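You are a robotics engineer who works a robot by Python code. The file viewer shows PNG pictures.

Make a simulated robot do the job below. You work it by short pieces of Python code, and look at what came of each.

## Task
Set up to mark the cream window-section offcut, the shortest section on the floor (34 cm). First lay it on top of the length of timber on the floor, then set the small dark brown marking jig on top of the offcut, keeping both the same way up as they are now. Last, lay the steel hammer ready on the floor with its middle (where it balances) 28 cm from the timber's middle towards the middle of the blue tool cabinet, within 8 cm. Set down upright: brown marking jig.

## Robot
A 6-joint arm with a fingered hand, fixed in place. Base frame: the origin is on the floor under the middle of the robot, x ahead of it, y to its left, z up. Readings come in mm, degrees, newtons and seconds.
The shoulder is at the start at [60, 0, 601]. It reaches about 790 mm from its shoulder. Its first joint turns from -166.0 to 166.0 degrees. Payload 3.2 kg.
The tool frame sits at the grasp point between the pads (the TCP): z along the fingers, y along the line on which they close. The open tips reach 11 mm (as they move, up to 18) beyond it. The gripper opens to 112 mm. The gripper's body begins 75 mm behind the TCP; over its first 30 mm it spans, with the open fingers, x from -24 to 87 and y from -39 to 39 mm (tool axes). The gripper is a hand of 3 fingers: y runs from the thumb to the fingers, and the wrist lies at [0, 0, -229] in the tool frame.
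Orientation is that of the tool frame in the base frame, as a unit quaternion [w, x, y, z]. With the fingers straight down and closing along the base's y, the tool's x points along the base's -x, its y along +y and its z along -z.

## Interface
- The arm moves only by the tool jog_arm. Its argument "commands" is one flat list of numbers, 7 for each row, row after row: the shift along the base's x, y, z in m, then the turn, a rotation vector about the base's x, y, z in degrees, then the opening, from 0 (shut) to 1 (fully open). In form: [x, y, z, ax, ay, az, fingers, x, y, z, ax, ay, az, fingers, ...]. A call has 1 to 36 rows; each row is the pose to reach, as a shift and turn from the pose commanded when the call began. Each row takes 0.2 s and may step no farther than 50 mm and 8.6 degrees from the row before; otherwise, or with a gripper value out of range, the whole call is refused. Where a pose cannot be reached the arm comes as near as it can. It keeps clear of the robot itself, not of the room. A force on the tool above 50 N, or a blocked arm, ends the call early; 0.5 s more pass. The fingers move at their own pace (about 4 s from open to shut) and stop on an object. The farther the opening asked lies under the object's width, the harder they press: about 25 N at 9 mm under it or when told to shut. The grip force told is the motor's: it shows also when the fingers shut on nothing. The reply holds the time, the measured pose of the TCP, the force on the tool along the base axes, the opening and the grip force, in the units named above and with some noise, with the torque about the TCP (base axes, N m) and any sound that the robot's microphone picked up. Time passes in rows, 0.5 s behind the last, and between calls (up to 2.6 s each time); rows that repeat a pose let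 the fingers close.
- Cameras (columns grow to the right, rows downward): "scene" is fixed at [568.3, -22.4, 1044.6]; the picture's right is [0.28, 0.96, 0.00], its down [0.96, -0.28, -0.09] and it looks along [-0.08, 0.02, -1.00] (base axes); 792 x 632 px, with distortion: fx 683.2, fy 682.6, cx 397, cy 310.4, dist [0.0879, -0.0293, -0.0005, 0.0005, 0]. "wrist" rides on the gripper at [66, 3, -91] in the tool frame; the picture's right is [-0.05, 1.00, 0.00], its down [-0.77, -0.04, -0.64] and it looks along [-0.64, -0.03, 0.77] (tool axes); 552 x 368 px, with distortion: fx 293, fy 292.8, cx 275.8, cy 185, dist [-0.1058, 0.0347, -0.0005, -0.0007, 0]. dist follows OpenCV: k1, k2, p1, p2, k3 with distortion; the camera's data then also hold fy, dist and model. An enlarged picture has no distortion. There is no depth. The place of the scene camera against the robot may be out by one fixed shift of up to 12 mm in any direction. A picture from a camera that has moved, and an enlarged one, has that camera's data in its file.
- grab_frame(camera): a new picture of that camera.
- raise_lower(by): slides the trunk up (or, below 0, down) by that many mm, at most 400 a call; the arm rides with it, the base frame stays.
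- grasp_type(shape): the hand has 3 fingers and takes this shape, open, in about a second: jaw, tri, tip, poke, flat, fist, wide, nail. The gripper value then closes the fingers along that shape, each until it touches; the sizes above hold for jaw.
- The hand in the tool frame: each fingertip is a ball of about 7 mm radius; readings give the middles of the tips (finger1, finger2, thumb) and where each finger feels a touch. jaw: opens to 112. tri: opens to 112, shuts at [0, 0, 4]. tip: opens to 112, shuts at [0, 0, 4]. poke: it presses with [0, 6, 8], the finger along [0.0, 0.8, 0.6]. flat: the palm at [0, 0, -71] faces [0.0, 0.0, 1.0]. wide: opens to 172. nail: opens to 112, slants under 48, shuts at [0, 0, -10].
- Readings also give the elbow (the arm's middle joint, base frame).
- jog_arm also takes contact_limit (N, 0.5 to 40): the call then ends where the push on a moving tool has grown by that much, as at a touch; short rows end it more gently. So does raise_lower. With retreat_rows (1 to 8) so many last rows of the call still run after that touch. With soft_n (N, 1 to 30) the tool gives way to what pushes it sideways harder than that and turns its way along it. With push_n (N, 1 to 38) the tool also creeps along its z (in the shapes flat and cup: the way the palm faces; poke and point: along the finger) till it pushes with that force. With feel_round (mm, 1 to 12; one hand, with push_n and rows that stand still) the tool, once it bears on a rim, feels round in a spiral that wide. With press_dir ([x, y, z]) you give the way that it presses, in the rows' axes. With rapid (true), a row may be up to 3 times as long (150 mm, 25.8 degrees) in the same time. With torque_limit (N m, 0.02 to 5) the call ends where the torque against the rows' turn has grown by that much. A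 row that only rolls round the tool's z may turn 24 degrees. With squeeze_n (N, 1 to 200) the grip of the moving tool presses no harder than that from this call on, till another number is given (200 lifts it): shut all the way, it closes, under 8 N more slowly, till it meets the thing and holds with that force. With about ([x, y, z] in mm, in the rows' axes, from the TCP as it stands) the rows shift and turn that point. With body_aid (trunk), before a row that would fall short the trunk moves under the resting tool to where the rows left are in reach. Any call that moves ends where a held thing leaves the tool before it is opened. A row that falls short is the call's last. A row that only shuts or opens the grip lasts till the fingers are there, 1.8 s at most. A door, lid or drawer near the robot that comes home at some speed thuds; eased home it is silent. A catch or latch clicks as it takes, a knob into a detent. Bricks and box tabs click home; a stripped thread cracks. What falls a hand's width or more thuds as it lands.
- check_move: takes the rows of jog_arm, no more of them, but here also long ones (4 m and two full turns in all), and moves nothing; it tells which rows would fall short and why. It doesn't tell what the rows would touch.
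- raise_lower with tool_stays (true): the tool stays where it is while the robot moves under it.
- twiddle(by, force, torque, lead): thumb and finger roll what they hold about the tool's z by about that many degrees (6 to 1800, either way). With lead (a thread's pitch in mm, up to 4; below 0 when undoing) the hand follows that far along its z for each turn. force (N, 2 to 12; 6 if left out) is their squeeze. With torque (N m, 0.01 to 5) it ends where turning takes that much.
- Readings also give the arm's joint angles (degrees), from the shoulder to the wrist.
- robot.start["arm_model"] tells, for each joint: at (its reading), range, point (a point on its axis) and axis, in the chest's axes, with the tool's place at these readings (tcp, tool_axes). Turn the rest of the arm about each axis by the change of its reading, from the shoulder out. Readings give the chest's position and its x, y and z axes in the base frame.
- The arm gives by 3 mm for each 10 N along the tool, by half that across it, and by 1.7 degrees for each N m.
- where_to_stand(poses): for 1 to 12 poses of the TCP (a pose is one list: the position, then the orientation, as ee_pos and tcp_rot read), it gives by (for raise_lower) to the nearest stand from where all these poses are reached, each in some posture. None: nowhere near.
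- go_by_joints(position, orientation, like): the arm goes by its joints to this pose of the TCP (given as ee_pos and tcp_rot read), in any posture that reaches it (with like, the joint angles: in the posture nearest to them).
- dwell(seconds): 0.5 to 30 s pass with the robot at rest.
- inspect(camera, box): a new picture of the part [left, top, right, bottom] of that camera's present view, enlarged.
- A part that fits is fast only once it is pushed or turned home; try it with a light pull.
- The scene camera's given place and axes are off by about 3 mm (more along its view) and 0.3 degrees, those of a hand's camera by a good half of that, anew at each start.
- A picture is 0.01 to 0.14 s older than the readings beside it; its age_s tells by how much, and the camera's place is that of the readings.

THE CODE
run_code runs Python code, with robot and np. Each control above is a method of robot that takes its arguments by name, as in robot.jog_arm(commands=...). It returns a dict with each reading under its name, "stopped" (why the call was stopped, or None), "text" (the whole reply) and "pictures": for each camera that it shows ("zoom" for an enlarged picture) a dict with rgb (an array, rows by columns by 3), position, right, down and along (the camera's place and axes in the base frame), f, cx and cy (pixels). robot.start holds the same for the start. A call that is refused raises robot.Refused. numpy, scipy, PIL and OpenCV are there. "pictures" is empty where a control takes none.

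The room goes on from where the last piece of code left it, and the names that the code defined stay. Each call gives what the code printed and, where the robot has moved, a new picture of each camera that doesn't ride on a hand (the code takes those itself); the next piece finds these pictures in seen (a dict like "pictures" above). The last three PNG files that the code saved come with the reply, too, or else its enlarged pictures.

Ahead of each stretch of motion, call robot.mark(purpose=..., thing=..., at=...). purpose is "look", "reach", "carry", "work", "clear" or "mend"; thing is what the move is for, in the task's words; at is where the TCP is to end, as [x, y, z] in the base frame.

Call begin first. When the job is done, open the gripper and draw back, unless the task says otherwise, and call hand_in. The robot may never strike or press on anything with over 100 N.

Request:
begin()

```text
The code runs in /workdir/runs/start0.
clock: 0.0
ee_pos: [333.3, -190.8, 267.6]
tcp_rot: [0.0, 0.0, 1.0, 0.0]
wrist_force: [0.4, 0.3, 0.6]
moment: [0.02, 0.03, -0.01]
finger_gap: 112.1
gripper_force: 0.0
shape: jaw
fingertips: [[10.1, 62.5, 5.2], [-9.9, 62.6, 5.0], [0.1, -63.1, 4.5]]
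joint angles: [34.9, 53.6, 0.0, 117.3, -2.6, 10.6, -127.7]
elbow: [274.0, -146.5, 748.1]
trunk travel left (down, up): [-84.0, 506.0]
chest position: [0.7, -0.4, 601.2]
chest axes: [[1.0, 0.0, 0.0], [0.0, 1.0, 0.0], [0.0, 0.0, 1.0]]
at 0 s; pictures: scene
```

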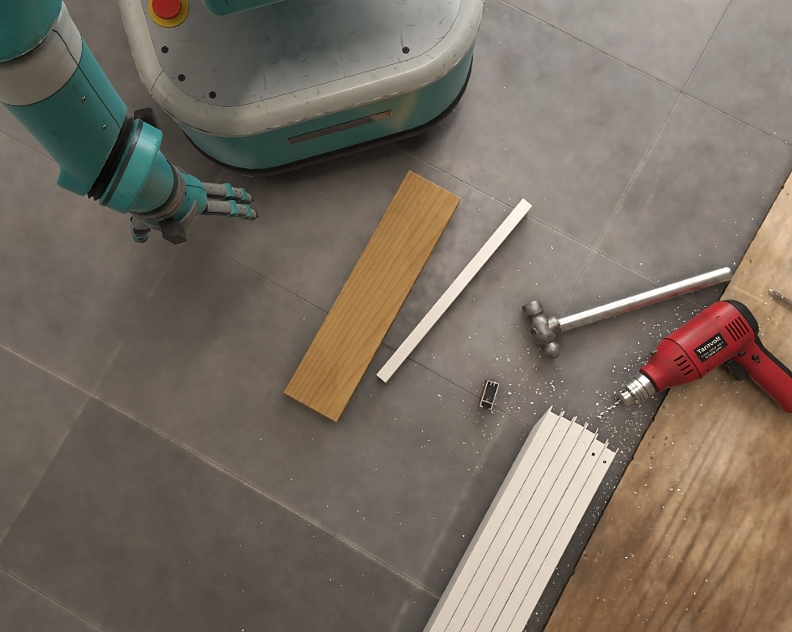

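```python
import numpy as np, cv2, json
from PIL import Image
s=robot.start
for k,v in s.items():
    if k!='pictures': print(k, v)
for k,v in s['pictures'].items():
    print(k,{a:(b if a!='rgb' else b.shape) for a,b in v.items()})
w=robot.grab_frame(camera='wrist')
print(w['text'])
p=w['pictures']['wrist']
print({a:(b if a!='rgb' else b.shape) for a,b in p.items()})
Image.fromarray(p['rgb']).save('w0.png')
```

```text
stopped None
text clock: 0.0
ee_pos: [333.3, -190.8, 267.6]
tcp_rot: [0.0, 0.0, 1.0, 0.0]
wrist_force: [0.4, 0.3, 0.6]
moment: [0.02, 0.03, -0.01]
finger_gap: 112.1
gripper_force: 0.0
shape: jaw
fingertips: [[10.1, 62.5, 5.2], [-9.9, 62.6, 5.0], [0.1, -63.1, 4.5]]
joint angles: [34.9, 53.6, 0.0, 117.3, -2.6, 10.6, -127.7]
elbow: [274.0, -146.5, 748.1]
trunk travel left (down, up): [-84.0, 506.0]
chest position: [0.7, -0.4, 601.2]
chest axes: [[1.0, 0.0, 0.0], [0.0, 1.0, 0.0], [0.0, 0.0, 1.0]]
clock 0.0
ee_pos [333.3, -190.8, 267.6]
tcp_rot [0.0, 0.0, 1.0, 0.0]
wrist_force [0.4, 0.3, 0.6]
moment [0.02, 0.03, -0.01]
finger_gap 112.1
gripper_force 0.0
shape jaw
fingertips [[10.1, 62.5, 5.2], [-9.9, 62.6, 5.0], [0.1, -63.1, 4.5]]
joint angles [34.9, 53.6, 0.0, 117.3, -2.6, 10.6, -127.7]
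elbow [274.0, -146.5, 748.1]
trunk travel left (down, up) [-84.0, 506.0]
chest position [0.7, -0.4, 601.2]
chest axes [[1.0, 0.0, 0.0], [0.0, 1.0, 0.0], [0.0, 0.0, 1.0]]
arm_model {'at': [34.94, 53.55, 0.0, 117.27, -2.56, 10.56, -127.67], 'range': [[-164.0, 164.0], [-84.0, 118.0], [0.0, 0.0], [2.0, 147.0], [-164.0, 164.0], [-164.0, 164.0], [-172.0, 172.0]], 'point': [[60.0, 0.0, -152.2], [60.0, 0.0, 0.1], [118.5, -40.9, 52.8], [271.6, -147.8, 148.5], [309.9, -174.6, 71.4], [333.2, -190.8, -104.0], [333.2, -190.9, -174.0]], 'axis': [[0.0, 0.0, -1.0], [0.5727, 0.8197, 0.0], [0.0, 0.0, 0.0], [0.5727, 0.8197, 0.0], [0.1308, -0.0914, -0.9872], [0.5296, 0.6853, -0.4999], [0.0007, -0.0002, -1.0]], 'slides': [False, False, False, False, False, False, False], 'tcp': [333.3, -190.9, -332.7], 'tool_axes': [[-1.0, 0.0, -0.0007], [0.0, 1.0, -0.0002], [0.0007, -0.0002, -1.0]]}
scene {'position': array([ 568.3,  -22.4, 1044.6]), 'right': array([0.2766, 0.961 , 0.    ]), 'down': array([ 0.9572, -0.2755, -0.0883]), 'along': array([-0.0848,  0.0244, -0.9961]), 'f': 683.2, 'cx': 397.0, 'cy': 310.4, 'fy': 682.6, 'dist': array([ 0.0879, -0.0293, -0.0005,  0.0005,  0.    ]), 'model': 'radial', 'age_s': 0.046, 'rgb': (632, 792, 3)}
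wrist {'position': array([ 265.3, -187.5,  360.2]), 'right': array([4.710e-02, 9.989e-01, 3.000e-04]), 'down': array([ 0.7704, -0.0365,  0.6365]), 'along': array([ 0.6358, -0.0297, -0.7712]), 'f': 293.0, 'cx': 275.8, 'cy': 185.0, 'fy': 292.8, 'dist': array([-0.1058,  0.0347, -0.0005, -0.0007,  0.    ]), 'model': 'radial', 'age_s': 0.017, 'rgb': (368, 552, 3)}
taken
{'position': array([ 265.3, -187.5,  360.2]), 'right': array([4.710e-02, 9.989e-01, 3.000e-04]), 'down': array([ 0.7704, -0.0365,  0.6365]), 'along': array([ 0.6358, -0.0297, -0.7712]), 'f': 293.0, 'cx': 275.8, 'cy': 185.0, 'fy': 292.8, 'dist': array([-0.1058,  0.0347, -0.0005, -0.0007,  0.    ]), 'model': 'radial', 'age_s': 0.017, 'rgb': (368, 552, 3)}
at 0 s; pictures: w0.png
```

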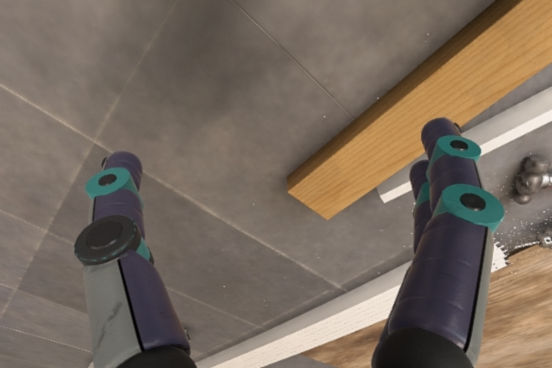

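```python
def zoom(cam, box, name=None):
    r=robot.inspect(camera=cam, box=list(box))
    p=r['pictures']['zoom']
    if name: Image.fromarray(p['rgb']).save(name)
    return p
z_jig=zoom('scene',[459,365,519,425],'z_jig.png')
print({a:(b if a!='rgb' else b.shape) for a,b in z_jig.items()})
z_t=zoom('scene',[270,160,550,430],'z_t.png')
print({a:(b if a!='rgb' else b.shape) for a,b in z_t.items()})
z_h=zoom('scene',[505,230,760,420],'z_h.png')
print({a:(b if a!='rgb' else b.shape) for a,b in z_h.items()})
```

```text
{'position': array([ 568.3,  -22.4, 1044.6]), 'right': array([0.2766, 0.961 , 0.    ]), 'down': array([ 0.9572, -0.2755, -0.0883]), 'along': array([-0.0848,  0.0244, -0.9961]), 'f': 7219.3, 'cx': -572.6, 'cy': -576.1, 'age_s': 0.046, 'rgb': (632, 792, 3)}
{'position': array([ 568.3,  -22.4, 1044.6]), 'right': array([0.2766, 0.961 , 0.    ]), 'down': array([ 0.9572, -0.2755, -0.0883]), 'along': array([-0.0848,  0.0244, -0.9961]), 'f': 1604.0, 'cx': 365.7, 'cy': 351.8, 'age_s': 0.046, 'rgb': (632, 792, 3)}
{'position': array([ 568.3,  -22.4, 1044.6]), 'right': array([0.2766, 0.961 , 0.    ]), 'down': array([ 0.9572, -0.2755, -0.0883]), 'along': array([-0.0848,  0.0244, -0.9961]), 'f': 2185.3, 'cx': -343.9, 'cy': 269.6, 'age_s': 0.046, 'rgb': (632, 792, 3)}
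at 0 s; pictures: z_jig.png, z_t.png, z_h.png
```

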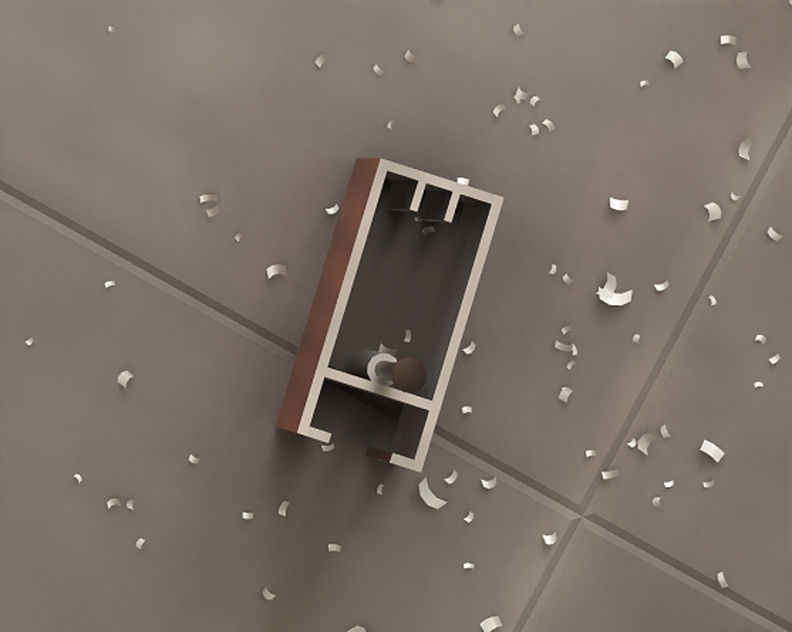

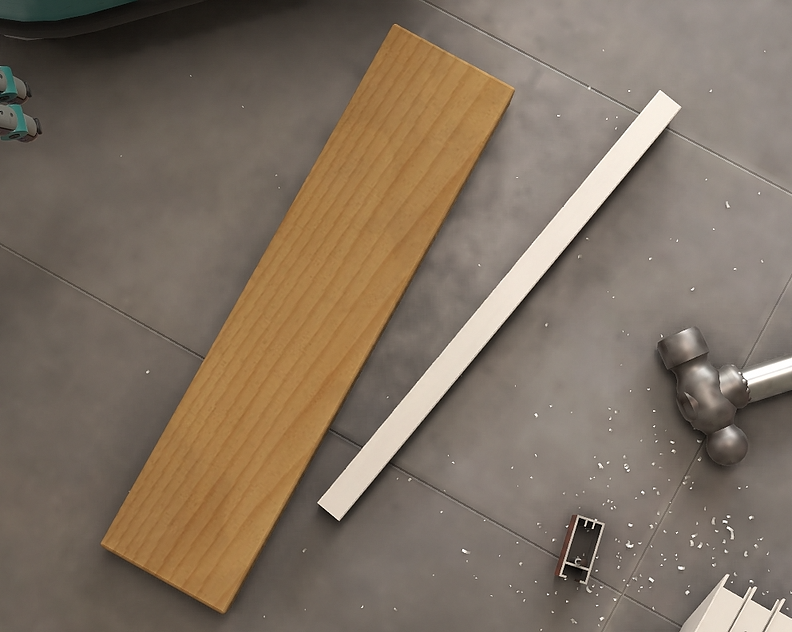

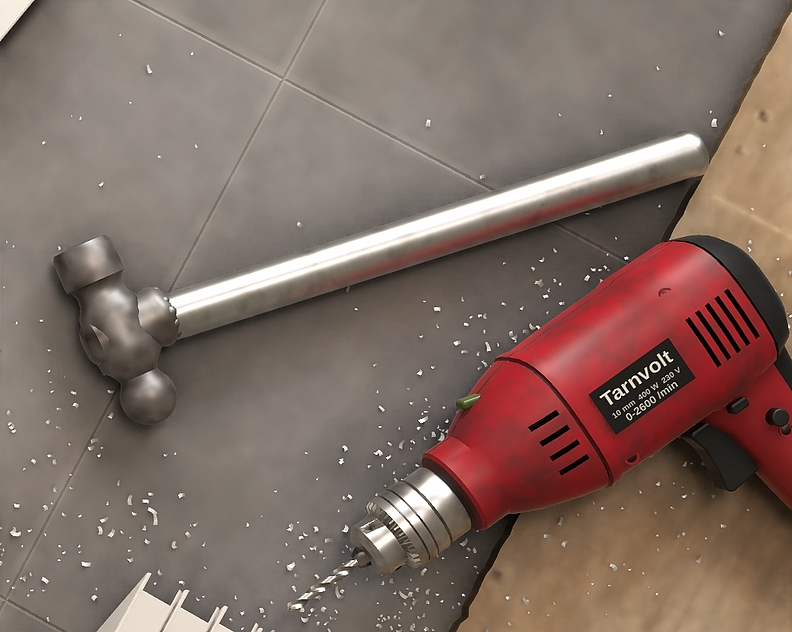

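```python
def ray(p,u,v):
    if 'dist' in p and p.get('dist') is not None:
        K=np.array([[p['f'],0,p['cx']],[0,p.get('fy',p['f']),p['cy']],[0,0,1]])
        x,y=cv2.undistortPointsIter(np.array([[[u,v]]],float),K,np.array(p['dist']),None,None,(3,100,1e-9))[0,0]
    else:
        x=(u-p['cx'])/p['f']; y=(v-p['cy'])/p['f']
    d=np.array(p['along'])+x*np.array(p['right'])+y*np.array(p['down'])
    return np.array(p['position'],float), d/np.linalg.norm(d)
def atz(p,u,v,z):
    o,d=ray(p,u,v); return o+d*(z-o[2])/d[2]
def proj(p,X):
    X=np.array(X,float)-p['position']
    c=np.array([X@p['right'],X@p['down'],X@p['along']])
    if 'dist' in p and p.get('dist') is not None:
        K=np.array([[p['f'],0,p['cx']],[0,p.get('fy',p['f']),p['cy']],[0,0,1]])
        return cv2.projectPoints(c.reshape(1,3),np.zeros(3),np.zeros(3),K,np.array(p['dist']))[0][0,0]
    return np.array([p['cx']+p['f']*c[0]/c[2],p['cy']+p['f']*c[1]/c[2]])
def tri(*obs):
    A=np.zeros((3,3));b=np.zeros(3);rs=[]
    for p,u,v in obs:
        o,d=ray(p,u,v);M=np.eye(3)-np.outer(d,d);A+=M;b+=M@o;rs.append((M,o))
    X=np.linalg.solve(A,b)
    return X,[round(float(np.linalg.norm(M@(X-o))),2) for M,o in rs]
np.set_printoptions(precision=2,suppress=True)
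S0=robot.start['pictures']['scene']; W0=p
zw1=zoom('wrist',[270,130,430,240],'zw1.png')
zw2=zoom('wrist',[380,130,552,300],'zw2.png')
zw3=zoom('wrist',[0,250,276,368],'zw3.png')
```

```text
at 0 s; pictures: zw1.png, zw2.png, zw3.png
```

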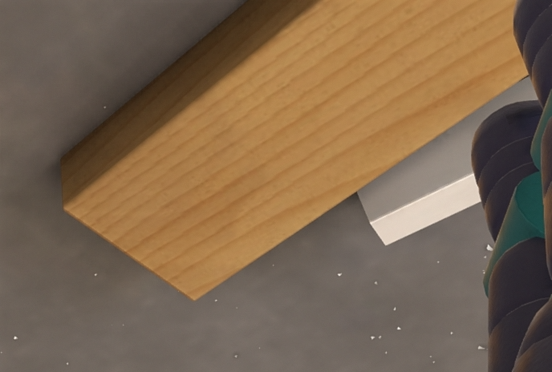

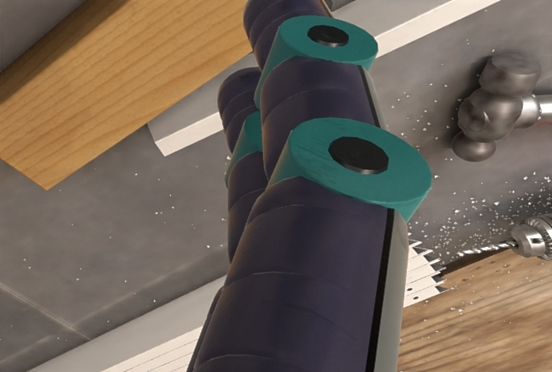

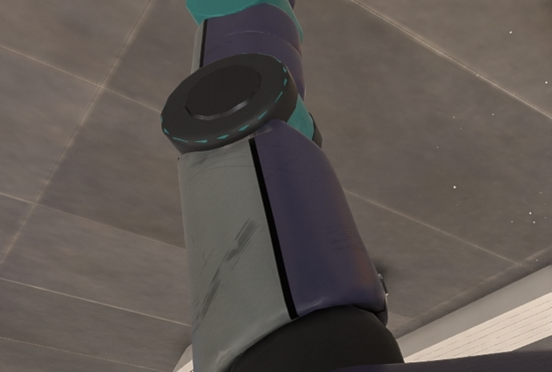

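```python
print('timber c1',tri((z_t,101,544),(zw1,63,208)))
print('timber c2',tri((z_t,224,613),(zw1,195,300)))
print('timber bottom', atz(zw1,61,158,0))
print('off c1',tri((z_t,317.5,503),(zw1,370,222)))
print('off c2',tri((z_t,339,521),(zw1,386,245)))
print('floor cross',tri((S0,91,394),(W0,96,141)))
print('floor cross2',tri((S0,421,587),(W0,342,288)))
print('ball',tri((z_h,148,396),(zw2,473,144)))
for z in (35,40,45):
    T=[atz(z_t,*q,z) for q in [(101,544),(224,613),(515,90),(395,23)]]
    O=[atz(z_t,*q,z) for q in [(317.5,503),(339,521),(682,107),(660,89.5)]]
    print(z,'T',np.array(T),np.mean(T,0),[np.linalg.norm(T[i]-T[(i+1)%4]) for i in range(4)])
    print(z,'O',np.array(O),np.mean(O,0),[np.linalg.norm(O[i]-O[(i+1)%4]) for i in range(4)])
for z in (20,25,30,35,40):
    J=[atz(z_jig,*q,z) for q in [(380,158),(503,197),(421,471),(298,432)]]
    print(z,np.array(J)[:,:2].ravel(),[np.linalg.norm(J[i]-J[(i+1)%4]) for i in range(4)])
print(atz(z_jig,357,158,0),atz(z_jig,277,427,0))
```

```text
timber c1 (array([ 551.72, -186.98,   31.19]), [3.76, 3.76])
timber c2 (array([ 613.74, -123.83,   32.67]), [4.25, 4.25])
timber bottom [ 546.02 -183.23    0.  ]
off c1 (array([563.32, -48.9 ,  36.15]), [4.57, 4.57])
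off c2 (array([577.79, -39.05,  36.41]), [4.58, 4.58])
floor cross (array([ 473.49, -474.47,  -14.03]), [2.59, 2.59])
floor cross2 (array([877.46, -69.54,   1.91]), [6.25, 6.25])
ball (array([598.95, 212.45,  13.09]), [4.51, 4.51])
35 T [[ 552.51 -190.09   35.  ]
 [ 614.9  -127.67   35.  ]
 [ 346.89  140.93   35.  ]
 [ 283.42   79.21   35.  ]] [449.43 -24.4   35.  ] [np.float64(88.25391895250559), np.float64(379.43607290780284), np.float64(88.5343493496484), np.float64(380.6908065625969)]
35 O [[565.4  -53.    35.  ]
 [579.92 -43.14  35.  ]
 [387.12 240.58  35.  ]
 [372.3  230.37  35.  ]] [476.18  93.7   35.  ] [np.float64(17.545182418646583), np.float64(343.02931949191253), np.float64(17.994652462828874), np.float64(342.91642581095664)]
40 T [[ 552.58 -189.26   40.  ]
 [ 614.67 -127.15   40.  ]
 [ 347.99  140.12   40.  ]
 [ 284.83   78.71   40.  ]] [450.02 -24.39  40.  ] [np.float64(87.81684526514174), np.float64(377.5569322931644), np.float64(88.09588684296422), np.float64(378.8054519342163)]
40 O [[565.42 -52.85  40.  ]
 [579.86 -43.04  40.  ]
 [388.01 239.27  40.  ]
 [373.27 229.12  40.  ]] [476.64  93.12  40.  ] [np.float64(17.458290667365667), np.float64(341.33048173690105), np.float64(17.905534730742712), np.float64(341.21814715698)]
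45 T [[ 552.66 -188.42   45.  ]
 [ 614.44 -126.63   45.  ]
 [ 349.09  139.31   45.  ]
 [ 286.24   78.2    45.  ]] [450.61 -24.38  45.  ] [np.float64(87.37977157777797), np.float64(375.6777916785259), np.float64(87.65742433628019), np.float64(376.9200973058358)]
45 O [[565.43 -52.7   45.  ]
 [579.8  -42.94  45.  ]
 [388.91 237.97  45.  ]
 [374.24 227.87  45.  ]] [477.1   92.55  45.  ] [np.float64(17.37139891608465), np.float64(339.6316439818895), np.float64(17.816416998656628), np.float64(339.5198685030034)]
20 [618.28 103.18 628.33 118.29 661.84  96.12 651.84  81.05] [np.float64(18.1430871992577), np.float64(40.17615931827267), np.float64(18.08275857178436), np.float64(40.19534715247941)]
25 [618.04 102.57 628.04 117.6  661.38  95.54 651.43  80.55] [np.float64(18.054549783684514), np.float64(39.98010154295412), np.float64(17.99451555708699), np.float64(39.99919574142887)]
30 [617.8  101.96 627.74 116.92 660.92  94.96 651.02  80.04] [np.float64(17.966012368111294), np.float64(39.78404376763556), np.float64(17.90627254238965), np.float64(39.80304433037824)]
35 [617.55 101.35 627.45 116.23 660.47  94.38 650.61  79.54] [np.float64(17.877474952538158), np.float64(39.58798599231702), np.float64(17.818029527692282), np.float64(39.60689291932769)]
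40 [617.31 100.73 627.16 115.54 660.01  93.81 650.21  79.03] [np.float64(17.788937536964998), np.float64(39.391928216998465), np.float64(17.729786512994878), np.float64(39.410741508277255)]
[618.34 102.45   0.  ] [651.95  80.38   0.  ]
at 0 s; pictures: none, as the robot has not moved
```

```python
def projN(p,X):
    X=np.asarray(X,float)-p['position']
    c=np.stack([X@p['right'],X@p['down'],X@p['along']],-1)
    x=c[...,0]/c[...,2];y=c[...,1]/c[...,2]
    if p.get('dist') is not None:
        k1,k2,p1,p2,k3=p['dist'];r2=x*x+y*y;k=1+k1*r2+k2*r2**2+k3*r2**3
        x,y=x*k+2*p1*x*y+p2*(r2+2*x*x),y*k+p1*(r2+2*y*y)+2*p2*x*y
    u=p['cx']+p['f']*x; v=p['cy']+p.get('fy',p['f'])*y
    u=np.where(c[...,2]>0,u,-1e4)
    return np.stack([u,v],-1)
def ortho(p,x0,x1,y0,y1,z,res):
    xs=np.arange(x0,x1,res);ys=np.arange(y0,y1,res)
    X,Y=np.meshgrid(xs,ys,indexing='ij')
    uv=projN(p,np.stack([X,Y,np.full_like(X,z,dtype=float)],-1)).astype(np.float32)
    return cv2.remap(p['rgb'],uv[...,0],uv[...,1],cv2.INTER_LINEAR)
zwA=zoom('wrist',[130,0,440,206]); zwB=zoom('wrist',[200,170,440,330])
zsA=zoom('scene',[60,200,380,455]); zsB=zoom('scene',[220,380,500,603])
a=ortho(zwA,300,650,-480,20,0,0.7);b=ortho(zsA,300,650,-480,20,0,0.7)
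Image.fromarray(np.hstack([a,b])).save('oA.png')
a=ortho(zwB,560,920,-300,80,0,0.55);b=ortho(zsB,560,920,-300,80,0,0.55)
Image.fromarray(np.hstack([a,b])).save('oB.png')
```

```text
at 0 s; pictures: oA.png, oB.png
```

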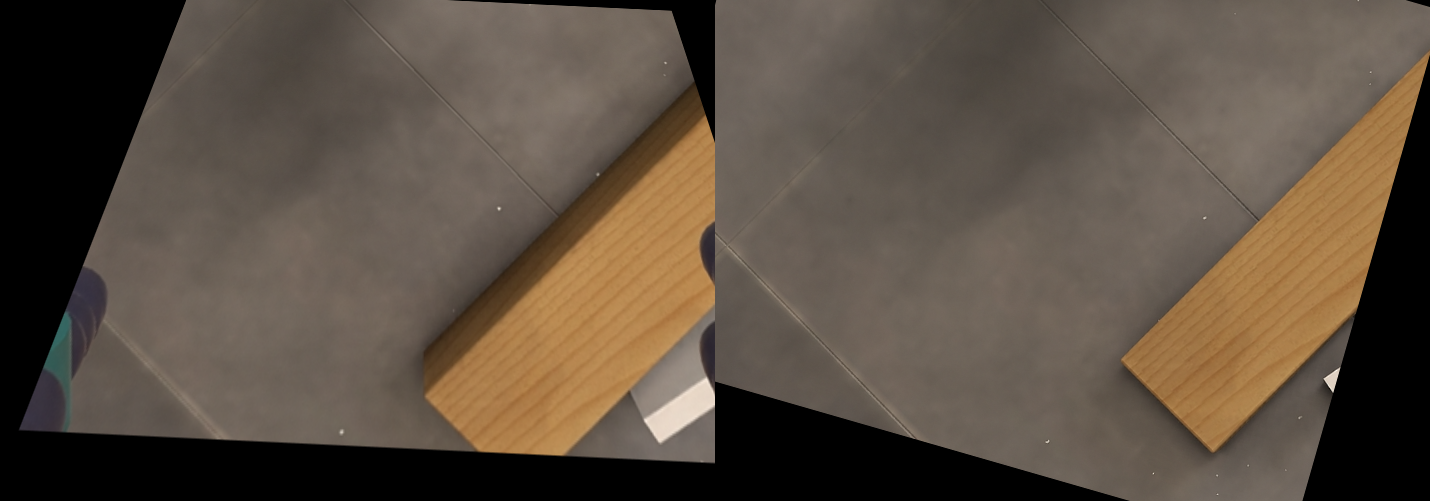

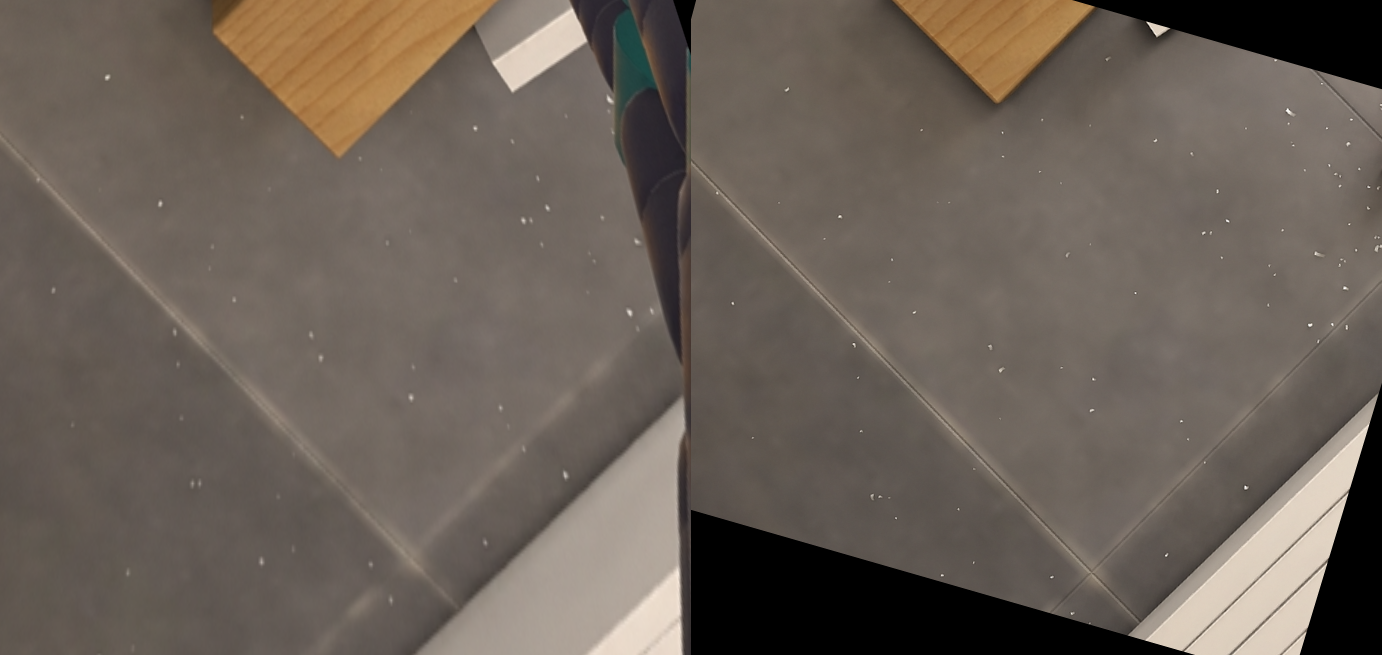

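```python
SH=np.array([-6.7,6.2,0.])
def fix(p):
    q=dict(p);q['position']=np.array([568.3,-22.4,1044.6])+SH;return q
zt=fix(z_t);zj=fix(z_jig);zh=fix(z_h);S=fix(S0)
print('timber c1',tri((zt,101,544),(zw1,63,208)))
print('timber c2',tri((zt,224,613),(zw1,195,300)))
print('off c1',tri((zt,317.5,503),(zw1,370,222)))
print('off c2',tri((zt,339,521),(zw1,386,245)))
print('ball',tri((zh,148,396),(zw2,473,144)))
T=np.array([atz(zt,*q,36) for q in [(101,544),(224,613),(515,90),(395,23)]])
O=np.array([atz(zt,*q,40) for q in [(317.5,503),(339,521),(682,107),(660,89.5)]])
print(T,T.mean(0));print(O,O.mean(0))
dT=(T[0]+T[1]-T[2]-T[3]);dO=(O[0]+O[1]-O[2]-O[3])
print(np.degrees(np.arctan2(dT[1],dT[0])),np.degrees(np.arctan2(dO[1],dO[0])))
for n,q,z in [('face1',(54,256),15),('face2',(106,236),15),('ball',(148,396),15),('headc',(113,328),15),('h0',(176,313),14),('h1',(708,152),12),('hw1',(690,132),12),('hw2',(702,176),12),('hw3',(170,292),14),('hw4',(182,336),14),('drill',(668,240),30),('drill2',(497,358),30),('chuck',(420,468),30)]:
    print(n,atz(zh,*q,z))
from scipy.spatial.transform import Rotation as Rot
def Rq(q): return Rot.from_quat([q[1],q[2],q[3],q[0]])
def qR(R):
    q=R.as_quat();return [float(q[3]),float(q[0]),float(q[1]),float(q[2])]
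R0=Rq(s['tcp_rot']);P0=np.array(s['ee_pos'])
zf=fix(zoom('scene',[110,150,270,278]))
im=zf['rgb'].copy();im2=W0['rgb'].copy()
for t in s['fingertips']:
    X=P0+R0.apply(t)
    u=proj(zf,X);cv2.circle(im,tuple(int(round(a)) for a in u),int(7*zf['f']/np.linalg.norm(X-zf['position'])),(255,255,0),1)
    u=proj(W0,X);cv2.circle(im2,tuple(int(round(a)) for a in u),int(7*W0['f']/np.linalg.norm(X-W0['position'])),(255,255,0),1)
Image.fromarray(im).save('f1.png');Image.fromarray(im2).save('f2.png')
zhh=zoom('scene',[510,285,600,365],'zhh.png')
```

```text
timber c1 (array([ 545.81, -183.52,   36.61]), [0.1, 0.1])
timber c2 (array([ 608.03, -120.99,   36.55]), [0.33, 0.33])
off c1 (array([558.58, -46.43,  39.08]), [0.29, 0.29])
off c2 (array([573.04, -36.6 ,  39.2 ]), [0.29, 0.29])
ball (array([595.39, 215.16,  14.06]), [0.01, 0.01])
[[ 545.82 -183.72   36.  ]
 [ 608.15 -121.36   36.  ]
 [ 340.41  146.97   36.  ]
 [ 277.     85.31   36.  ]] [442.85 -18.2   36.  ]
[[558.72 -46.65  40.  ]
 [573.16 -36.84  40.  ]
 [381.31 245.47  40.  ]
 [366.57 235.32  40.  ]] [469.94  99.32  40.  ]
-45.04299459020325 -55.76494008424738
face1 [519.82 191.77  15.  ]
face2 [517.54 218.22  15.  ]
ball [595.36 214.96  15.  ]
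headc [560.17 208.56  15.  ]
h0 [561.62 239.48  14.  ]
h1 [558.3  506.49  12.  ]
hw1 [546.79 501.29  12.  ]
hw2 [568.45 500.08  12.  ]
hw3 [551.32 239.71  14.  ]
hw4 [572.79 238.97  14.  ]
drill [592.51 466.29  30.  ]
drill2 [622.86 372.57  30.  ]
chuck [661.42 322.62  30.  ]
at 0 s; pictures: f1.png, f2.png, zhh.png
```

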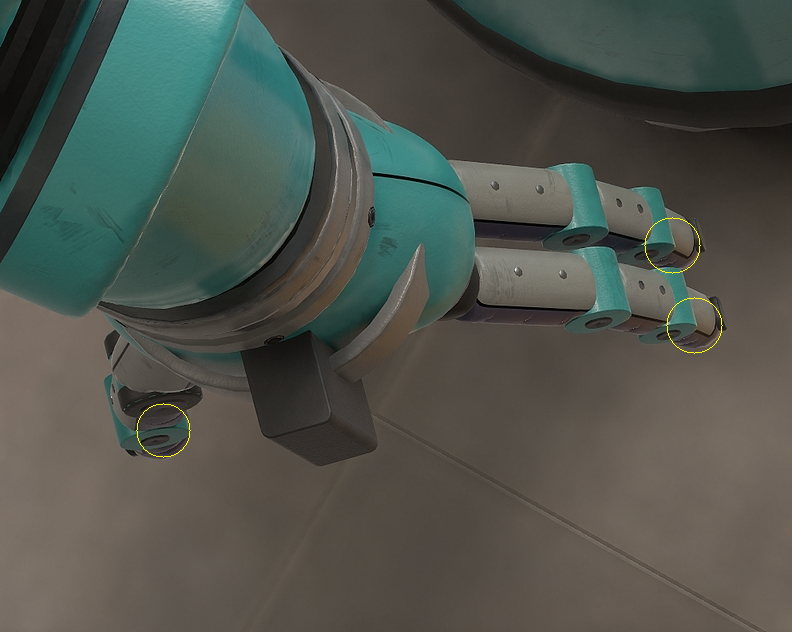

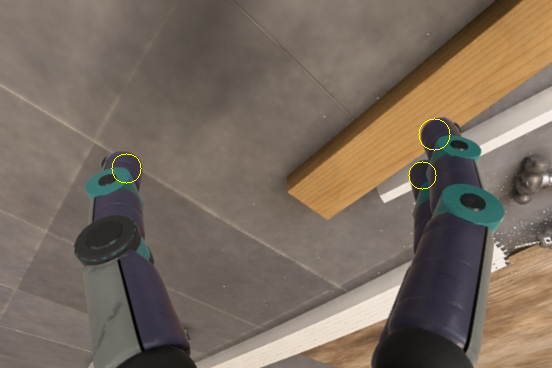

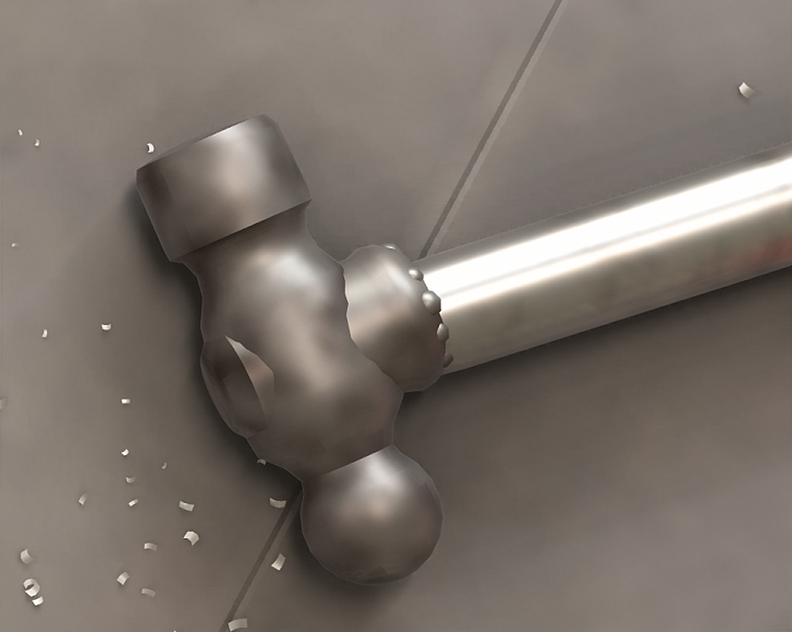

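```python
for uv in [(0,0),(0,184),(0,367),(276,367),(551,367),(551,184),(551,0)]:
    print(uv,atz(W0,*uv,0))
for uv in [(0,0),(0,631),(791,631),(791,0)]:
    print(uv,atz(S,*uv,0))
def chroma(rgb,g=6):
    lab=cv2.cvtColor(cv2.GaussianBlur(rgb,(0,0),2).astype(np.float32)/255,cv2.COLOR_RGB2LAB)
    m=np.median(lab[...,1:].reshape(-1,2),0)
    lab[...,1:]=np.clip((lab[...,1:]-m)*g,-90,90)
    return (np.clip(cv2.cvtColor(lab,cv2.COLOR_LAB2RGB),0,1)*255).astype(np.uint8)
zc=zoom('scene',[595,360,675,424]); ze=zoom('scene',[690,250,750,298])
Image.fromarray(np.vstack([np.hstack([zc['rgb'],ze['rgb']]),np.hstack([chroma(zc['rgb']),chroma(zhh['rgb'])])])).save('c1.png')
Image.fromarray(chroma(S0['rgb'])).save('c2.png')
Image.fromarray(chroma(W0['rgb'])).save('c3.png')
```

```text
(0, 0) [ 283.24 -492.97    0.  ]
(0, 184) [ 538.06 -672.01    0.  ]
(0, 367) [ 1436.45 -1323.15     0.  ]
(276, 367) [1401.97 -239.91    0.  ]
(551, 367) [1547.43  842.57    0.  ]
(551, 184) [582.76 271.04   0.  ]
(551, 0) [311.44 115.97   0.  ]
(0, 0) [-157.9 -445.7    0. ]
(0, 631) [ 757.16 -660.77    0.  ]
(791, 631) [1068.15  420.9     0.  ]
(791, 0) [179.31 724.55   0.  ]
at 0 s; pictures: c1.png, c2.png, c3.png
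```

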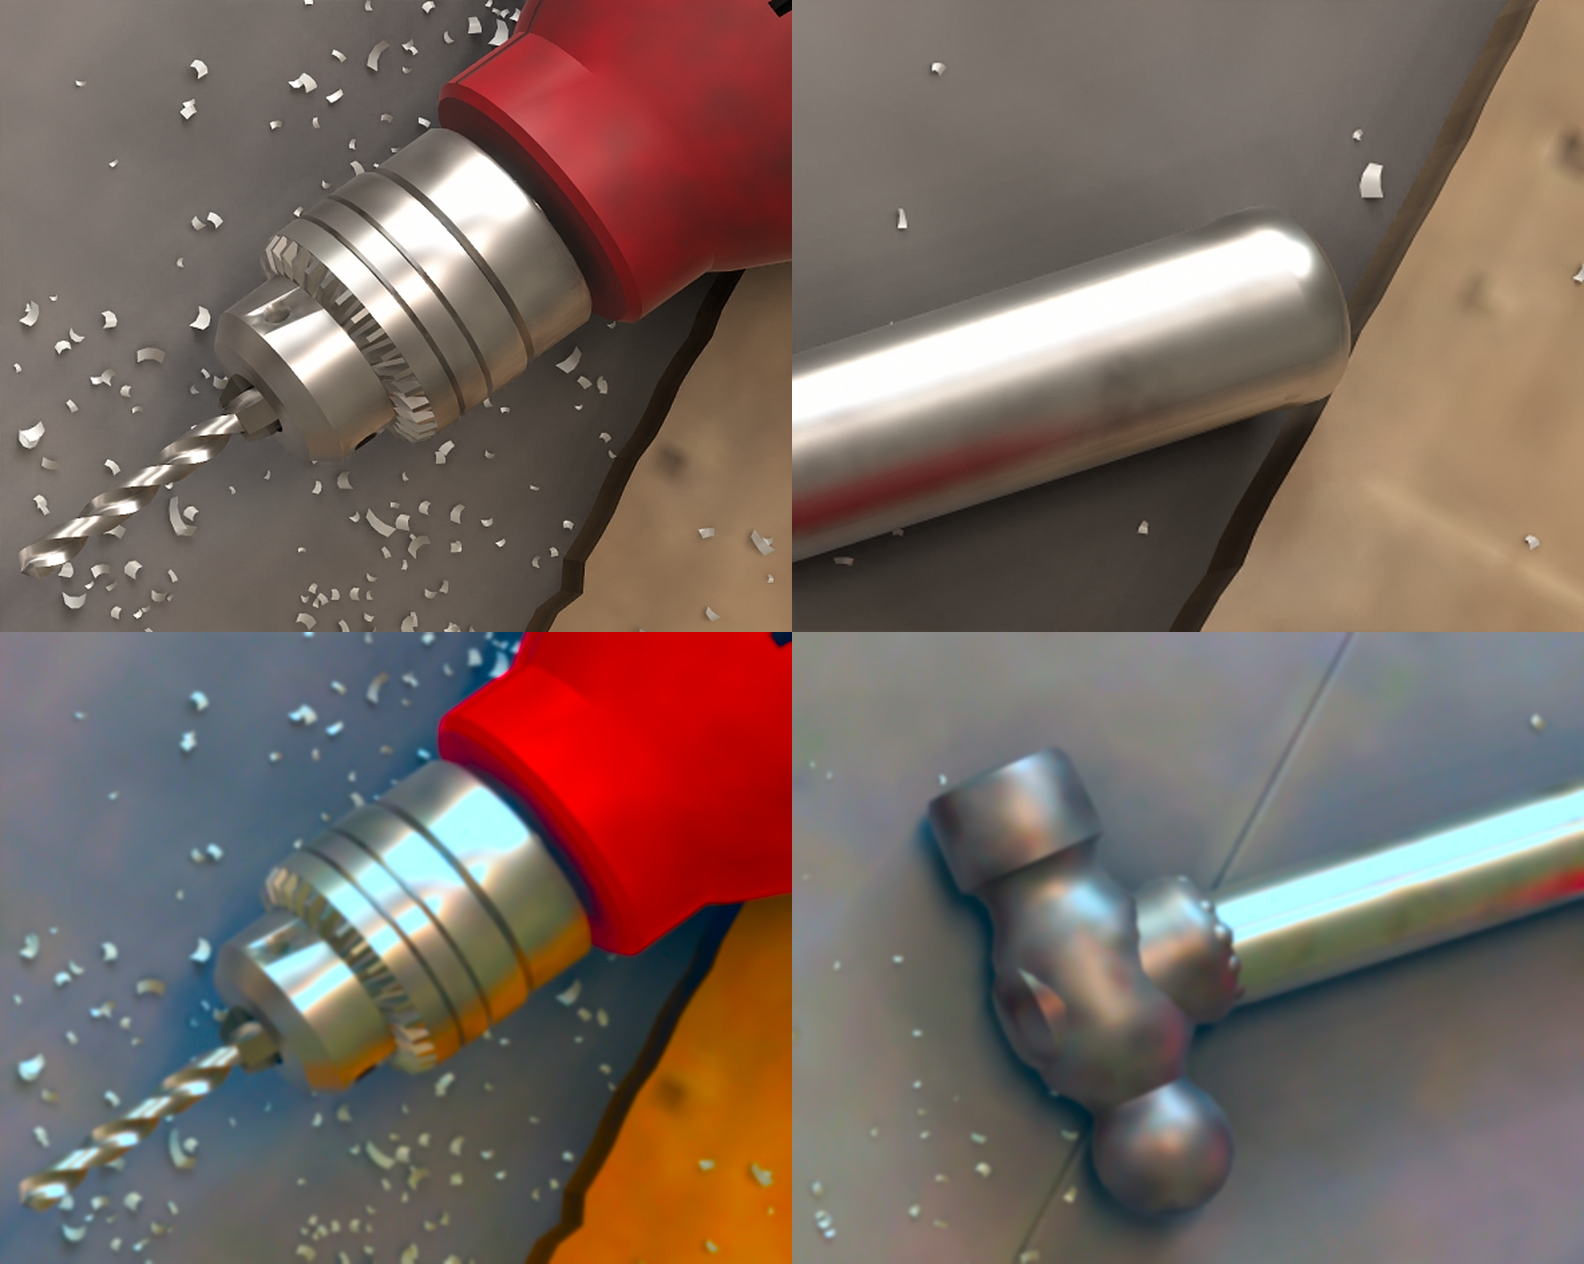

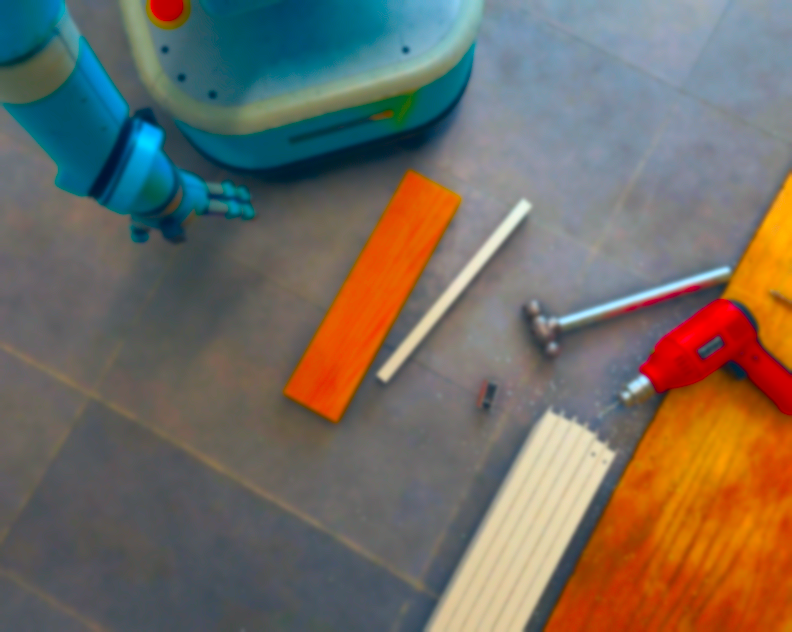

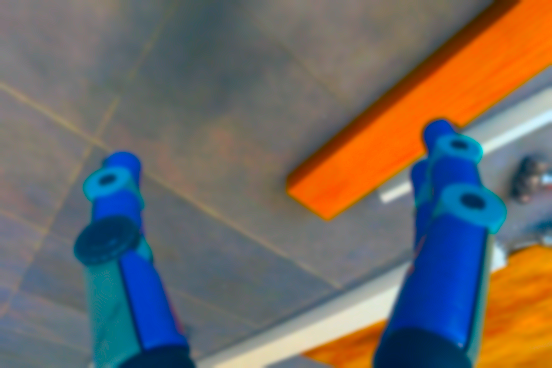

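```python
from scipy.spatial.transform import Slerp
from scipy.interpolate import BSpline
st={'P':P0.copy(),'R':R0,'g':1.0}
def Ry(yaw,tilt=0):
    # yaw: heading of the wrist camera; tilt: fingers swung towards that heading
    return Rot.from_euler('z',yaw,degrees=True)*Rot.from_euler('y',-tilt,degrees=True)*R0
def plan(pts,R=None,g=None,vmax=42,wmax=7.5,rspan=(0,1),gspan=(0,1),nmin=3,ramp=0.3):
    C=np.array([st['P']]+[np.array(q,float) for q in pts]);k=min(2,len(C)-1)
    kn=np.r_[[0]*k,np.linspace(0,1,len(C)-k+1),[1]*k]
    D=BSpline(kn,C,k)(np.linspace(0,1,801))
    L=np.r_[0,np.cumsum(np.linalg.norm(np.diff(D,axis=0),axis=1))]
    sfrac=L/L[-1] if L[-1]>1e-6 else np.linspace(0,1,801)
    R=st['R'] if R is None else R; g=st['g'] if g is None else g
    rv=(R*st['R'].inv()).as_rotvec(degrees=True)
    a=np.clip((sfrac-rspan[0])/(rspan[1]-rspan[0]),0,1)
    if rspan!=(0,1): a=0.5*a+0.5*(3*a*a-2*a**3)
    cost=np.r_[0,np.cumsum(np.maximum(np.maximum(np.diff(L)/vmax,np.diff(a)*np.linalg.norm(rv)/wmax),1e-9))]
    n=max(nmin,int(np.ceil(cost[-1]/(1-ramp))))
    t=np.linspace(0,1,2001);v=np.minimum(1,np.minimum(t,1-t)/ramp);c=np.cumsum(v);c/=c[-1]
    rows=[]
    for i in range(1,n+1):
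        ci=np.interp(i/n,t,c)*cost[-1]
        P=np.array([np.interp(ci,cost,D[:,j]) for j in range(3)]);ai=np.interp(ci,cost,a)
        gi=st['g']+(g-st['g'])*np.clip((i/n-gspan[0])/(gspan[1]-gspan[0]),0,1)
        rows.append(list((P-st['P'])/1000)+list(rv*ai)+[gi])
    return dict(rows=rows,P=C[-1],R=R,g=g)
def flat(pl): return [float(x) for r in pl['rows'] for x in r]
def check(pl):
    print(len(pl['rows']),'rows:',robot.check_move(commands=flat(pl))['text'])
def run(pl,quiet=False,**kw):
    r=robot.jog_arm(commands=flat(pl),**kw)
    if r['stopped']: st.update(P=np.array(r['ee_pos']),R=Rq(r['tcp_rot']),g=pl['g'])
    else: st.update(P=pl['P'],R=pl['R'],g=pl['g'])
    if not quiet: print('stopped:',r['stopped']);print(r['text'])
    return r
def wr(name=None):
    p=robot.grab_frame(camera='wrist')['pictures']['wrist']
    if name: Image.fromarray(p['rgb']).resize((1104,736),Image.LANCZOS).save(name)
    return p
pl=plan([[415,-80,255]],Ry(-62,26))
check(pl)
print(robot.where_to_stand(poses=[[470,99,22]+qR(Ry(-55.8)),[633,105,16]+qR(Ry(-33.5)),[561,290,14]+qR(Ry(-90)),[443,-18,58]+qR(Ry(-45))])['text'])
for P,R in [([470,99,22],Ry(-55.8)),([633,105,16],Ry(-33.5)),([561,290,14],Ry(-90))]:
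    print(robot.check_move(commands=[float(x) for x in list((np.array(P)-st['P'])/1000)+list((R*st['R'].inv()).as_rotvec(degrees=True))+[1]])['text'])
```

```text
13 rows: would fall short: row 4, 5, 6, 7, 8, 9, 10, 11, 12, 13 (row 4: the arm can't take that pose from this posture; short by 6.0 mm and 3.0 degrees; another posture of the arm reaches the last pose; with body_aid the robot looks for a place from which the rows are in reach)
fingertips at the last pose, as now bent (base frame): [[467.0, -45.0, 247.0], [475.0, -61.0, 256.0], [360.0, -111.0, 252.0]]
by: None
every row is in reach
fingertips at the last pose, as now bent (base frame): [[516.0, 142.0, 18.0], [527.0, 125.0, 18.0], [418.0, 64.0, 19.0]]
would fall short: row 1 (row 1: the arm is stretched; short by 146.0 mm and 10.0 degrees; no clear posture reaches the last pose from here; with body_aid the robot looks for a place from which the rows are in reach)
fingertips at the last pose, as now bent (base frame): [[659.0, 162.0, 12.0], [676.0, 151.0, 12.0], [598.0, 52.0, 13.0]]
would fall short: row 1 (row 1: joint 2 at its end (1 is at the shoulder); short by 145.0 mm and 22.0 degrees; no clear posture reaches the last pose from here; with body_aid the robot looks for a place from which the rows are in reach)
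fingertips at the last pose, as now bent (base frame): [[623.0, 300.0, 10.0], [623.0, 280.0, 10.0], [498.0, 290.0, 11.0]]
at 0 s; pictures: scene
```

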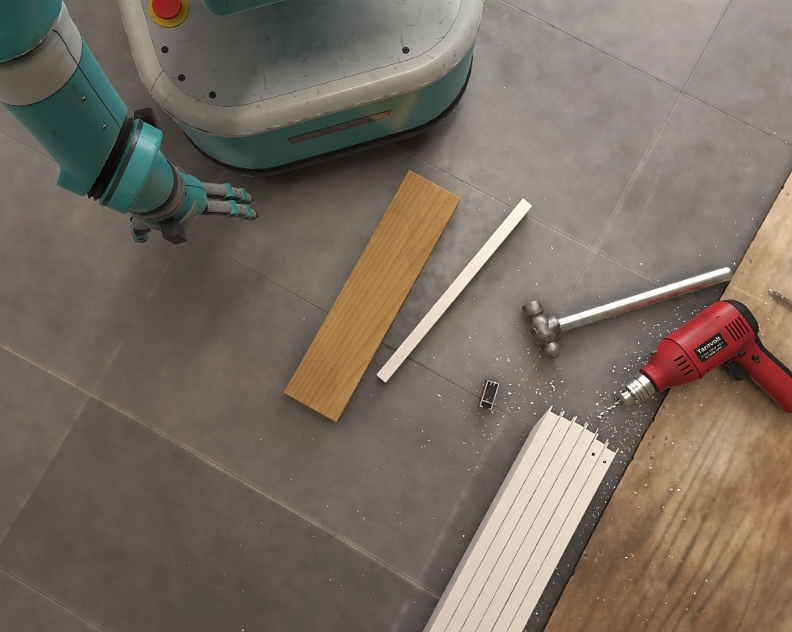

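```python
from scipy.optimize import least_squares
AM=s['arm_model'];at=np.array(AM['at']);rng=np.array(AM['range']);pt=np.array(AM['point']);ax=np.array(AM['axis'])
IDX=[0,1,3,4,5,6]
def rod(a,t):
    a=a/np.linalg.norm(a);K=np.array([[0,-a[2],a[1]],[a[2],0,-a[0]],[-a[1],a[0],0]]);return np.eye(3)+np.sin(t)*K+(1-np.cos(t))*K@K
def fk(q6,cz=601.2,pts=False):
    Rm=np.eye(3);t=np.zeros(3);out=[]
    for qi,i in zip(q6,IDX):
        out.append(Rm@pt[i]+t+[0,0,cz])
        Ri=rod(ax[i],np.radians(qi-at[i]));ti=pt[i]-Ri@pt[i]
        t=Rm@ti+t;Rm=Rm@Ri
    P=Rm@np.array(AM['tcp'])+t+[0,0,cz];M=Rm@np.array(AM['tool_axes']).T
    return (P,M,out) if pts else (P,M)
def ik(P,R,q0,cz=601.2):
    M=R.as_matrix()
    def f(q):
        p,m=fk(q,cz);return np.r_[p-P,300*Rot.from_matrix(m@M.T).as_rotvec()]
    r=least_squares(f,np.clip(q0,rng[IDX,0]+.01,rng[IDX,1]-.01),bounds=(rng[IDX,0],rng[IDX,1]),max_nfev=60)
    return r.x,np.linalg.norm(r.fun)
def allik(P,R,cz,n=25):
    rs=np.random.RandomState(0);sol=[];best=1e9
    for _ in range(n):
        q0=rs.uniform(rng[IDX,0],rng[IDX,1]);q0[0]=-np.degrees(np.arctan2(P[1],P[0]-60));q0[1]=90;q0[2]=60
        q,e=ik(np.array(P,float),R,q0,cz);best=min(best,e)
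        if e<0.5 and not any(np.abs(q-x).max()<2 for x in sol): sol.append(q)
    return sol,best
q_now=at[IDX]
for name,P,R in [('off',[470,99,22],Ry(-55.8)),('place',[443,-18,58],Ry(-45)),('jig',[633,105,16],Ry(-33.5)),('ham',[561,290,14],Ry(-90)),('ham+',[561,290,14],Ry(90))]:
    for cz in (601,560,520):
        print(name,cz,allik(P,R,cz,12))
```

```text
off 601 ([array([-13.58, 111.63,  38.55,  -8.85,  34.58, -29.47])], np.float64(1.2990697918661048e-13))
off 560 ([array([-13.58,  99.8 ,  56.49,  -6.96,  27.45, -27.58])], np.float64(1.3349593149921094e-13))
off 520 ([array([-13.58,  90.84,  67.85,  -6.24,  24.66, -26.86])], np.float64(7.681531767450023e-14))
place 601 ([array([  2.69,  96.68,  69.9 ,  -3.9 ,  15.51, -51.58])], np.float64(1.2654821176620245e-13))
place 560 ([array([  2.69,  88.19,  79.98,  -3.43,  13.66, -51.12])], np.float64(1.321797577380033e-13))
place 520 ([array([  2.69,  80.45,  87.87,  -3.39,  13.5 , -51.08])], np.float64(5.905773105181405e-14))
jig 601 ([], np.float64(104.20057321942501))
jig 560 ([], np.float64(85.50073628308697))
jig 520 ([], np.float64(69.34513771757383))
ham 601 ([], np.float64(102.49018444891891))
ham 560 ([], np.float64(83.63398624207166))
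ham 520 ([], np.float64(67.32816331756649))
ham+ 601 ([], np.float64(102.53224266084952))
ham+ 560 ([], np.float64(83.67836666377801))
ham+ 520 ([], np.float64(67.37455585056689))
at 0 s; pictures: none, as the robot has not moved
```

```python
def Rg(yaw,tilt=0,roll=0):
    # roll about the horizontal heading axis (+: fingers swing to the left of the heading)
    return Rot.from_euler('z',yaw,degrees=True)*Rot.from_euler('x',roll,degrees=True)*Rot.from_euler('y',-tilt,degrees=True)*R0
import time;t0=time.time()
def minroll(P,yaw,tilt,sgn,cz=518):
    for roll in range(0,40,2):
        sol,b=allik(P,Rg(yaw,tilt,sgn*roll),cz,4)
        if sol: return roll*sgn,sol
    return None
for tilt in (10,20,30,40):
    print('jig',tilt,minroll([633,105,18],-33.5,tilt,1))
print(time.time()-t0)
for tilt in (0,-10,-20,-30):
    print('ham',tilt,minroll([561,270,18],-90.7,tilt,1))
print(time.time()-t0)
```

```text
jig 10 None
jig 20 (20, [array([-10.54, 114.21,  16.8 ,  -7.22,  24.3 , -47.65])])
jig 30 (14, [array([-15.86, 115.75,  16.03, -45.37,  26.48, -10.98])])
jig 40 (14, [array([ -19.45,  116.75,   19.87,  114.15,  -28.71, -140.82]), array([-19.45, 116.7 ,  19.98, -80.57,  28.68,  24.75])])
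4.6882405281066895
ham 0 (30, [array([ -35.07,  113.88,   18.53,  149.63,  -32.35, -104.57]), array([-35.07, 113.82,  18.69, -46.96,  32.27,  59.07])])
ham -10 (22, [array([-29.07, 109.3 ,  25.89, -11.34,  24.17,  26.2 ])])
ham -20 (18, [array([-23.95, 110.73,  23.86,  21.47,  27.23,  -9.42])])
ham -30 (18, [array([ -19.63,  114.12,   20.62, -118.94,  -32.67,  160.04]), array([-19.64, 114.1 ,  20.67,  44.42,  32.64, -36.66])])
9.205894231796265
at 0 s; pictures: none, as the robot has not moved
```

```python
OC=np.array([469.9,99.3]);OY=-55.8
pl=plan([[OC[0]-10,OC[1]-20,230],[OC[0],OC[1],165]],Ry(OY),0.37)
c=robot.check_move(commands=flat(pl));print(c['text'])
if 'every row' in c['text']:
    robot.mark(purpose='reach',thing='cream window-section offcut',at=[469.9,99.3,26])
    r=run(pl)
    W1=wr('w1.png')
```

```text
every row is in reach
fingertips at the last pose, as now bent (base frame): [[516.0, 142.0, 161.0], [527.0, 126.0, 161.0], [418.0, 64.0, 162.0]]
stopped: None
clock: 2.9
ee_pos: [469.1, 101.1, 163.5]
tcp_rot: [0.0, 0.468, 0.884, -0.003]
wrist_force: [-0.3, -0.4, 1.5]
moment: [-0.01, -0.02, 0.01]
finger_gap: 43.7
gripper_force: 3.6
shape: jaw
fingertips: [[9.3, 30.6, 3.9], [-9.9, 29.3, 3.9], [-0.2, -28.6, 3.2]]
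joint angles: [-14.0, 78.9, 0.0, 80.0, -6.7, 24.7, -26.0]
elbow: [348.2, 73.9, 623.1]
joints allow a turn about the tool's z of: [200.0, -140.0]
trunk travel left (down, up): [-84.0, 506.0]
chest position: [0.7, -0.4, 601.2]
chest axes: [[1.0, 0.0, 0.0], [0.0, 1.0, -0.0001], [0.0, 0.0001, 1.0]]
at 3 s; pictures: scene, w1.png
```

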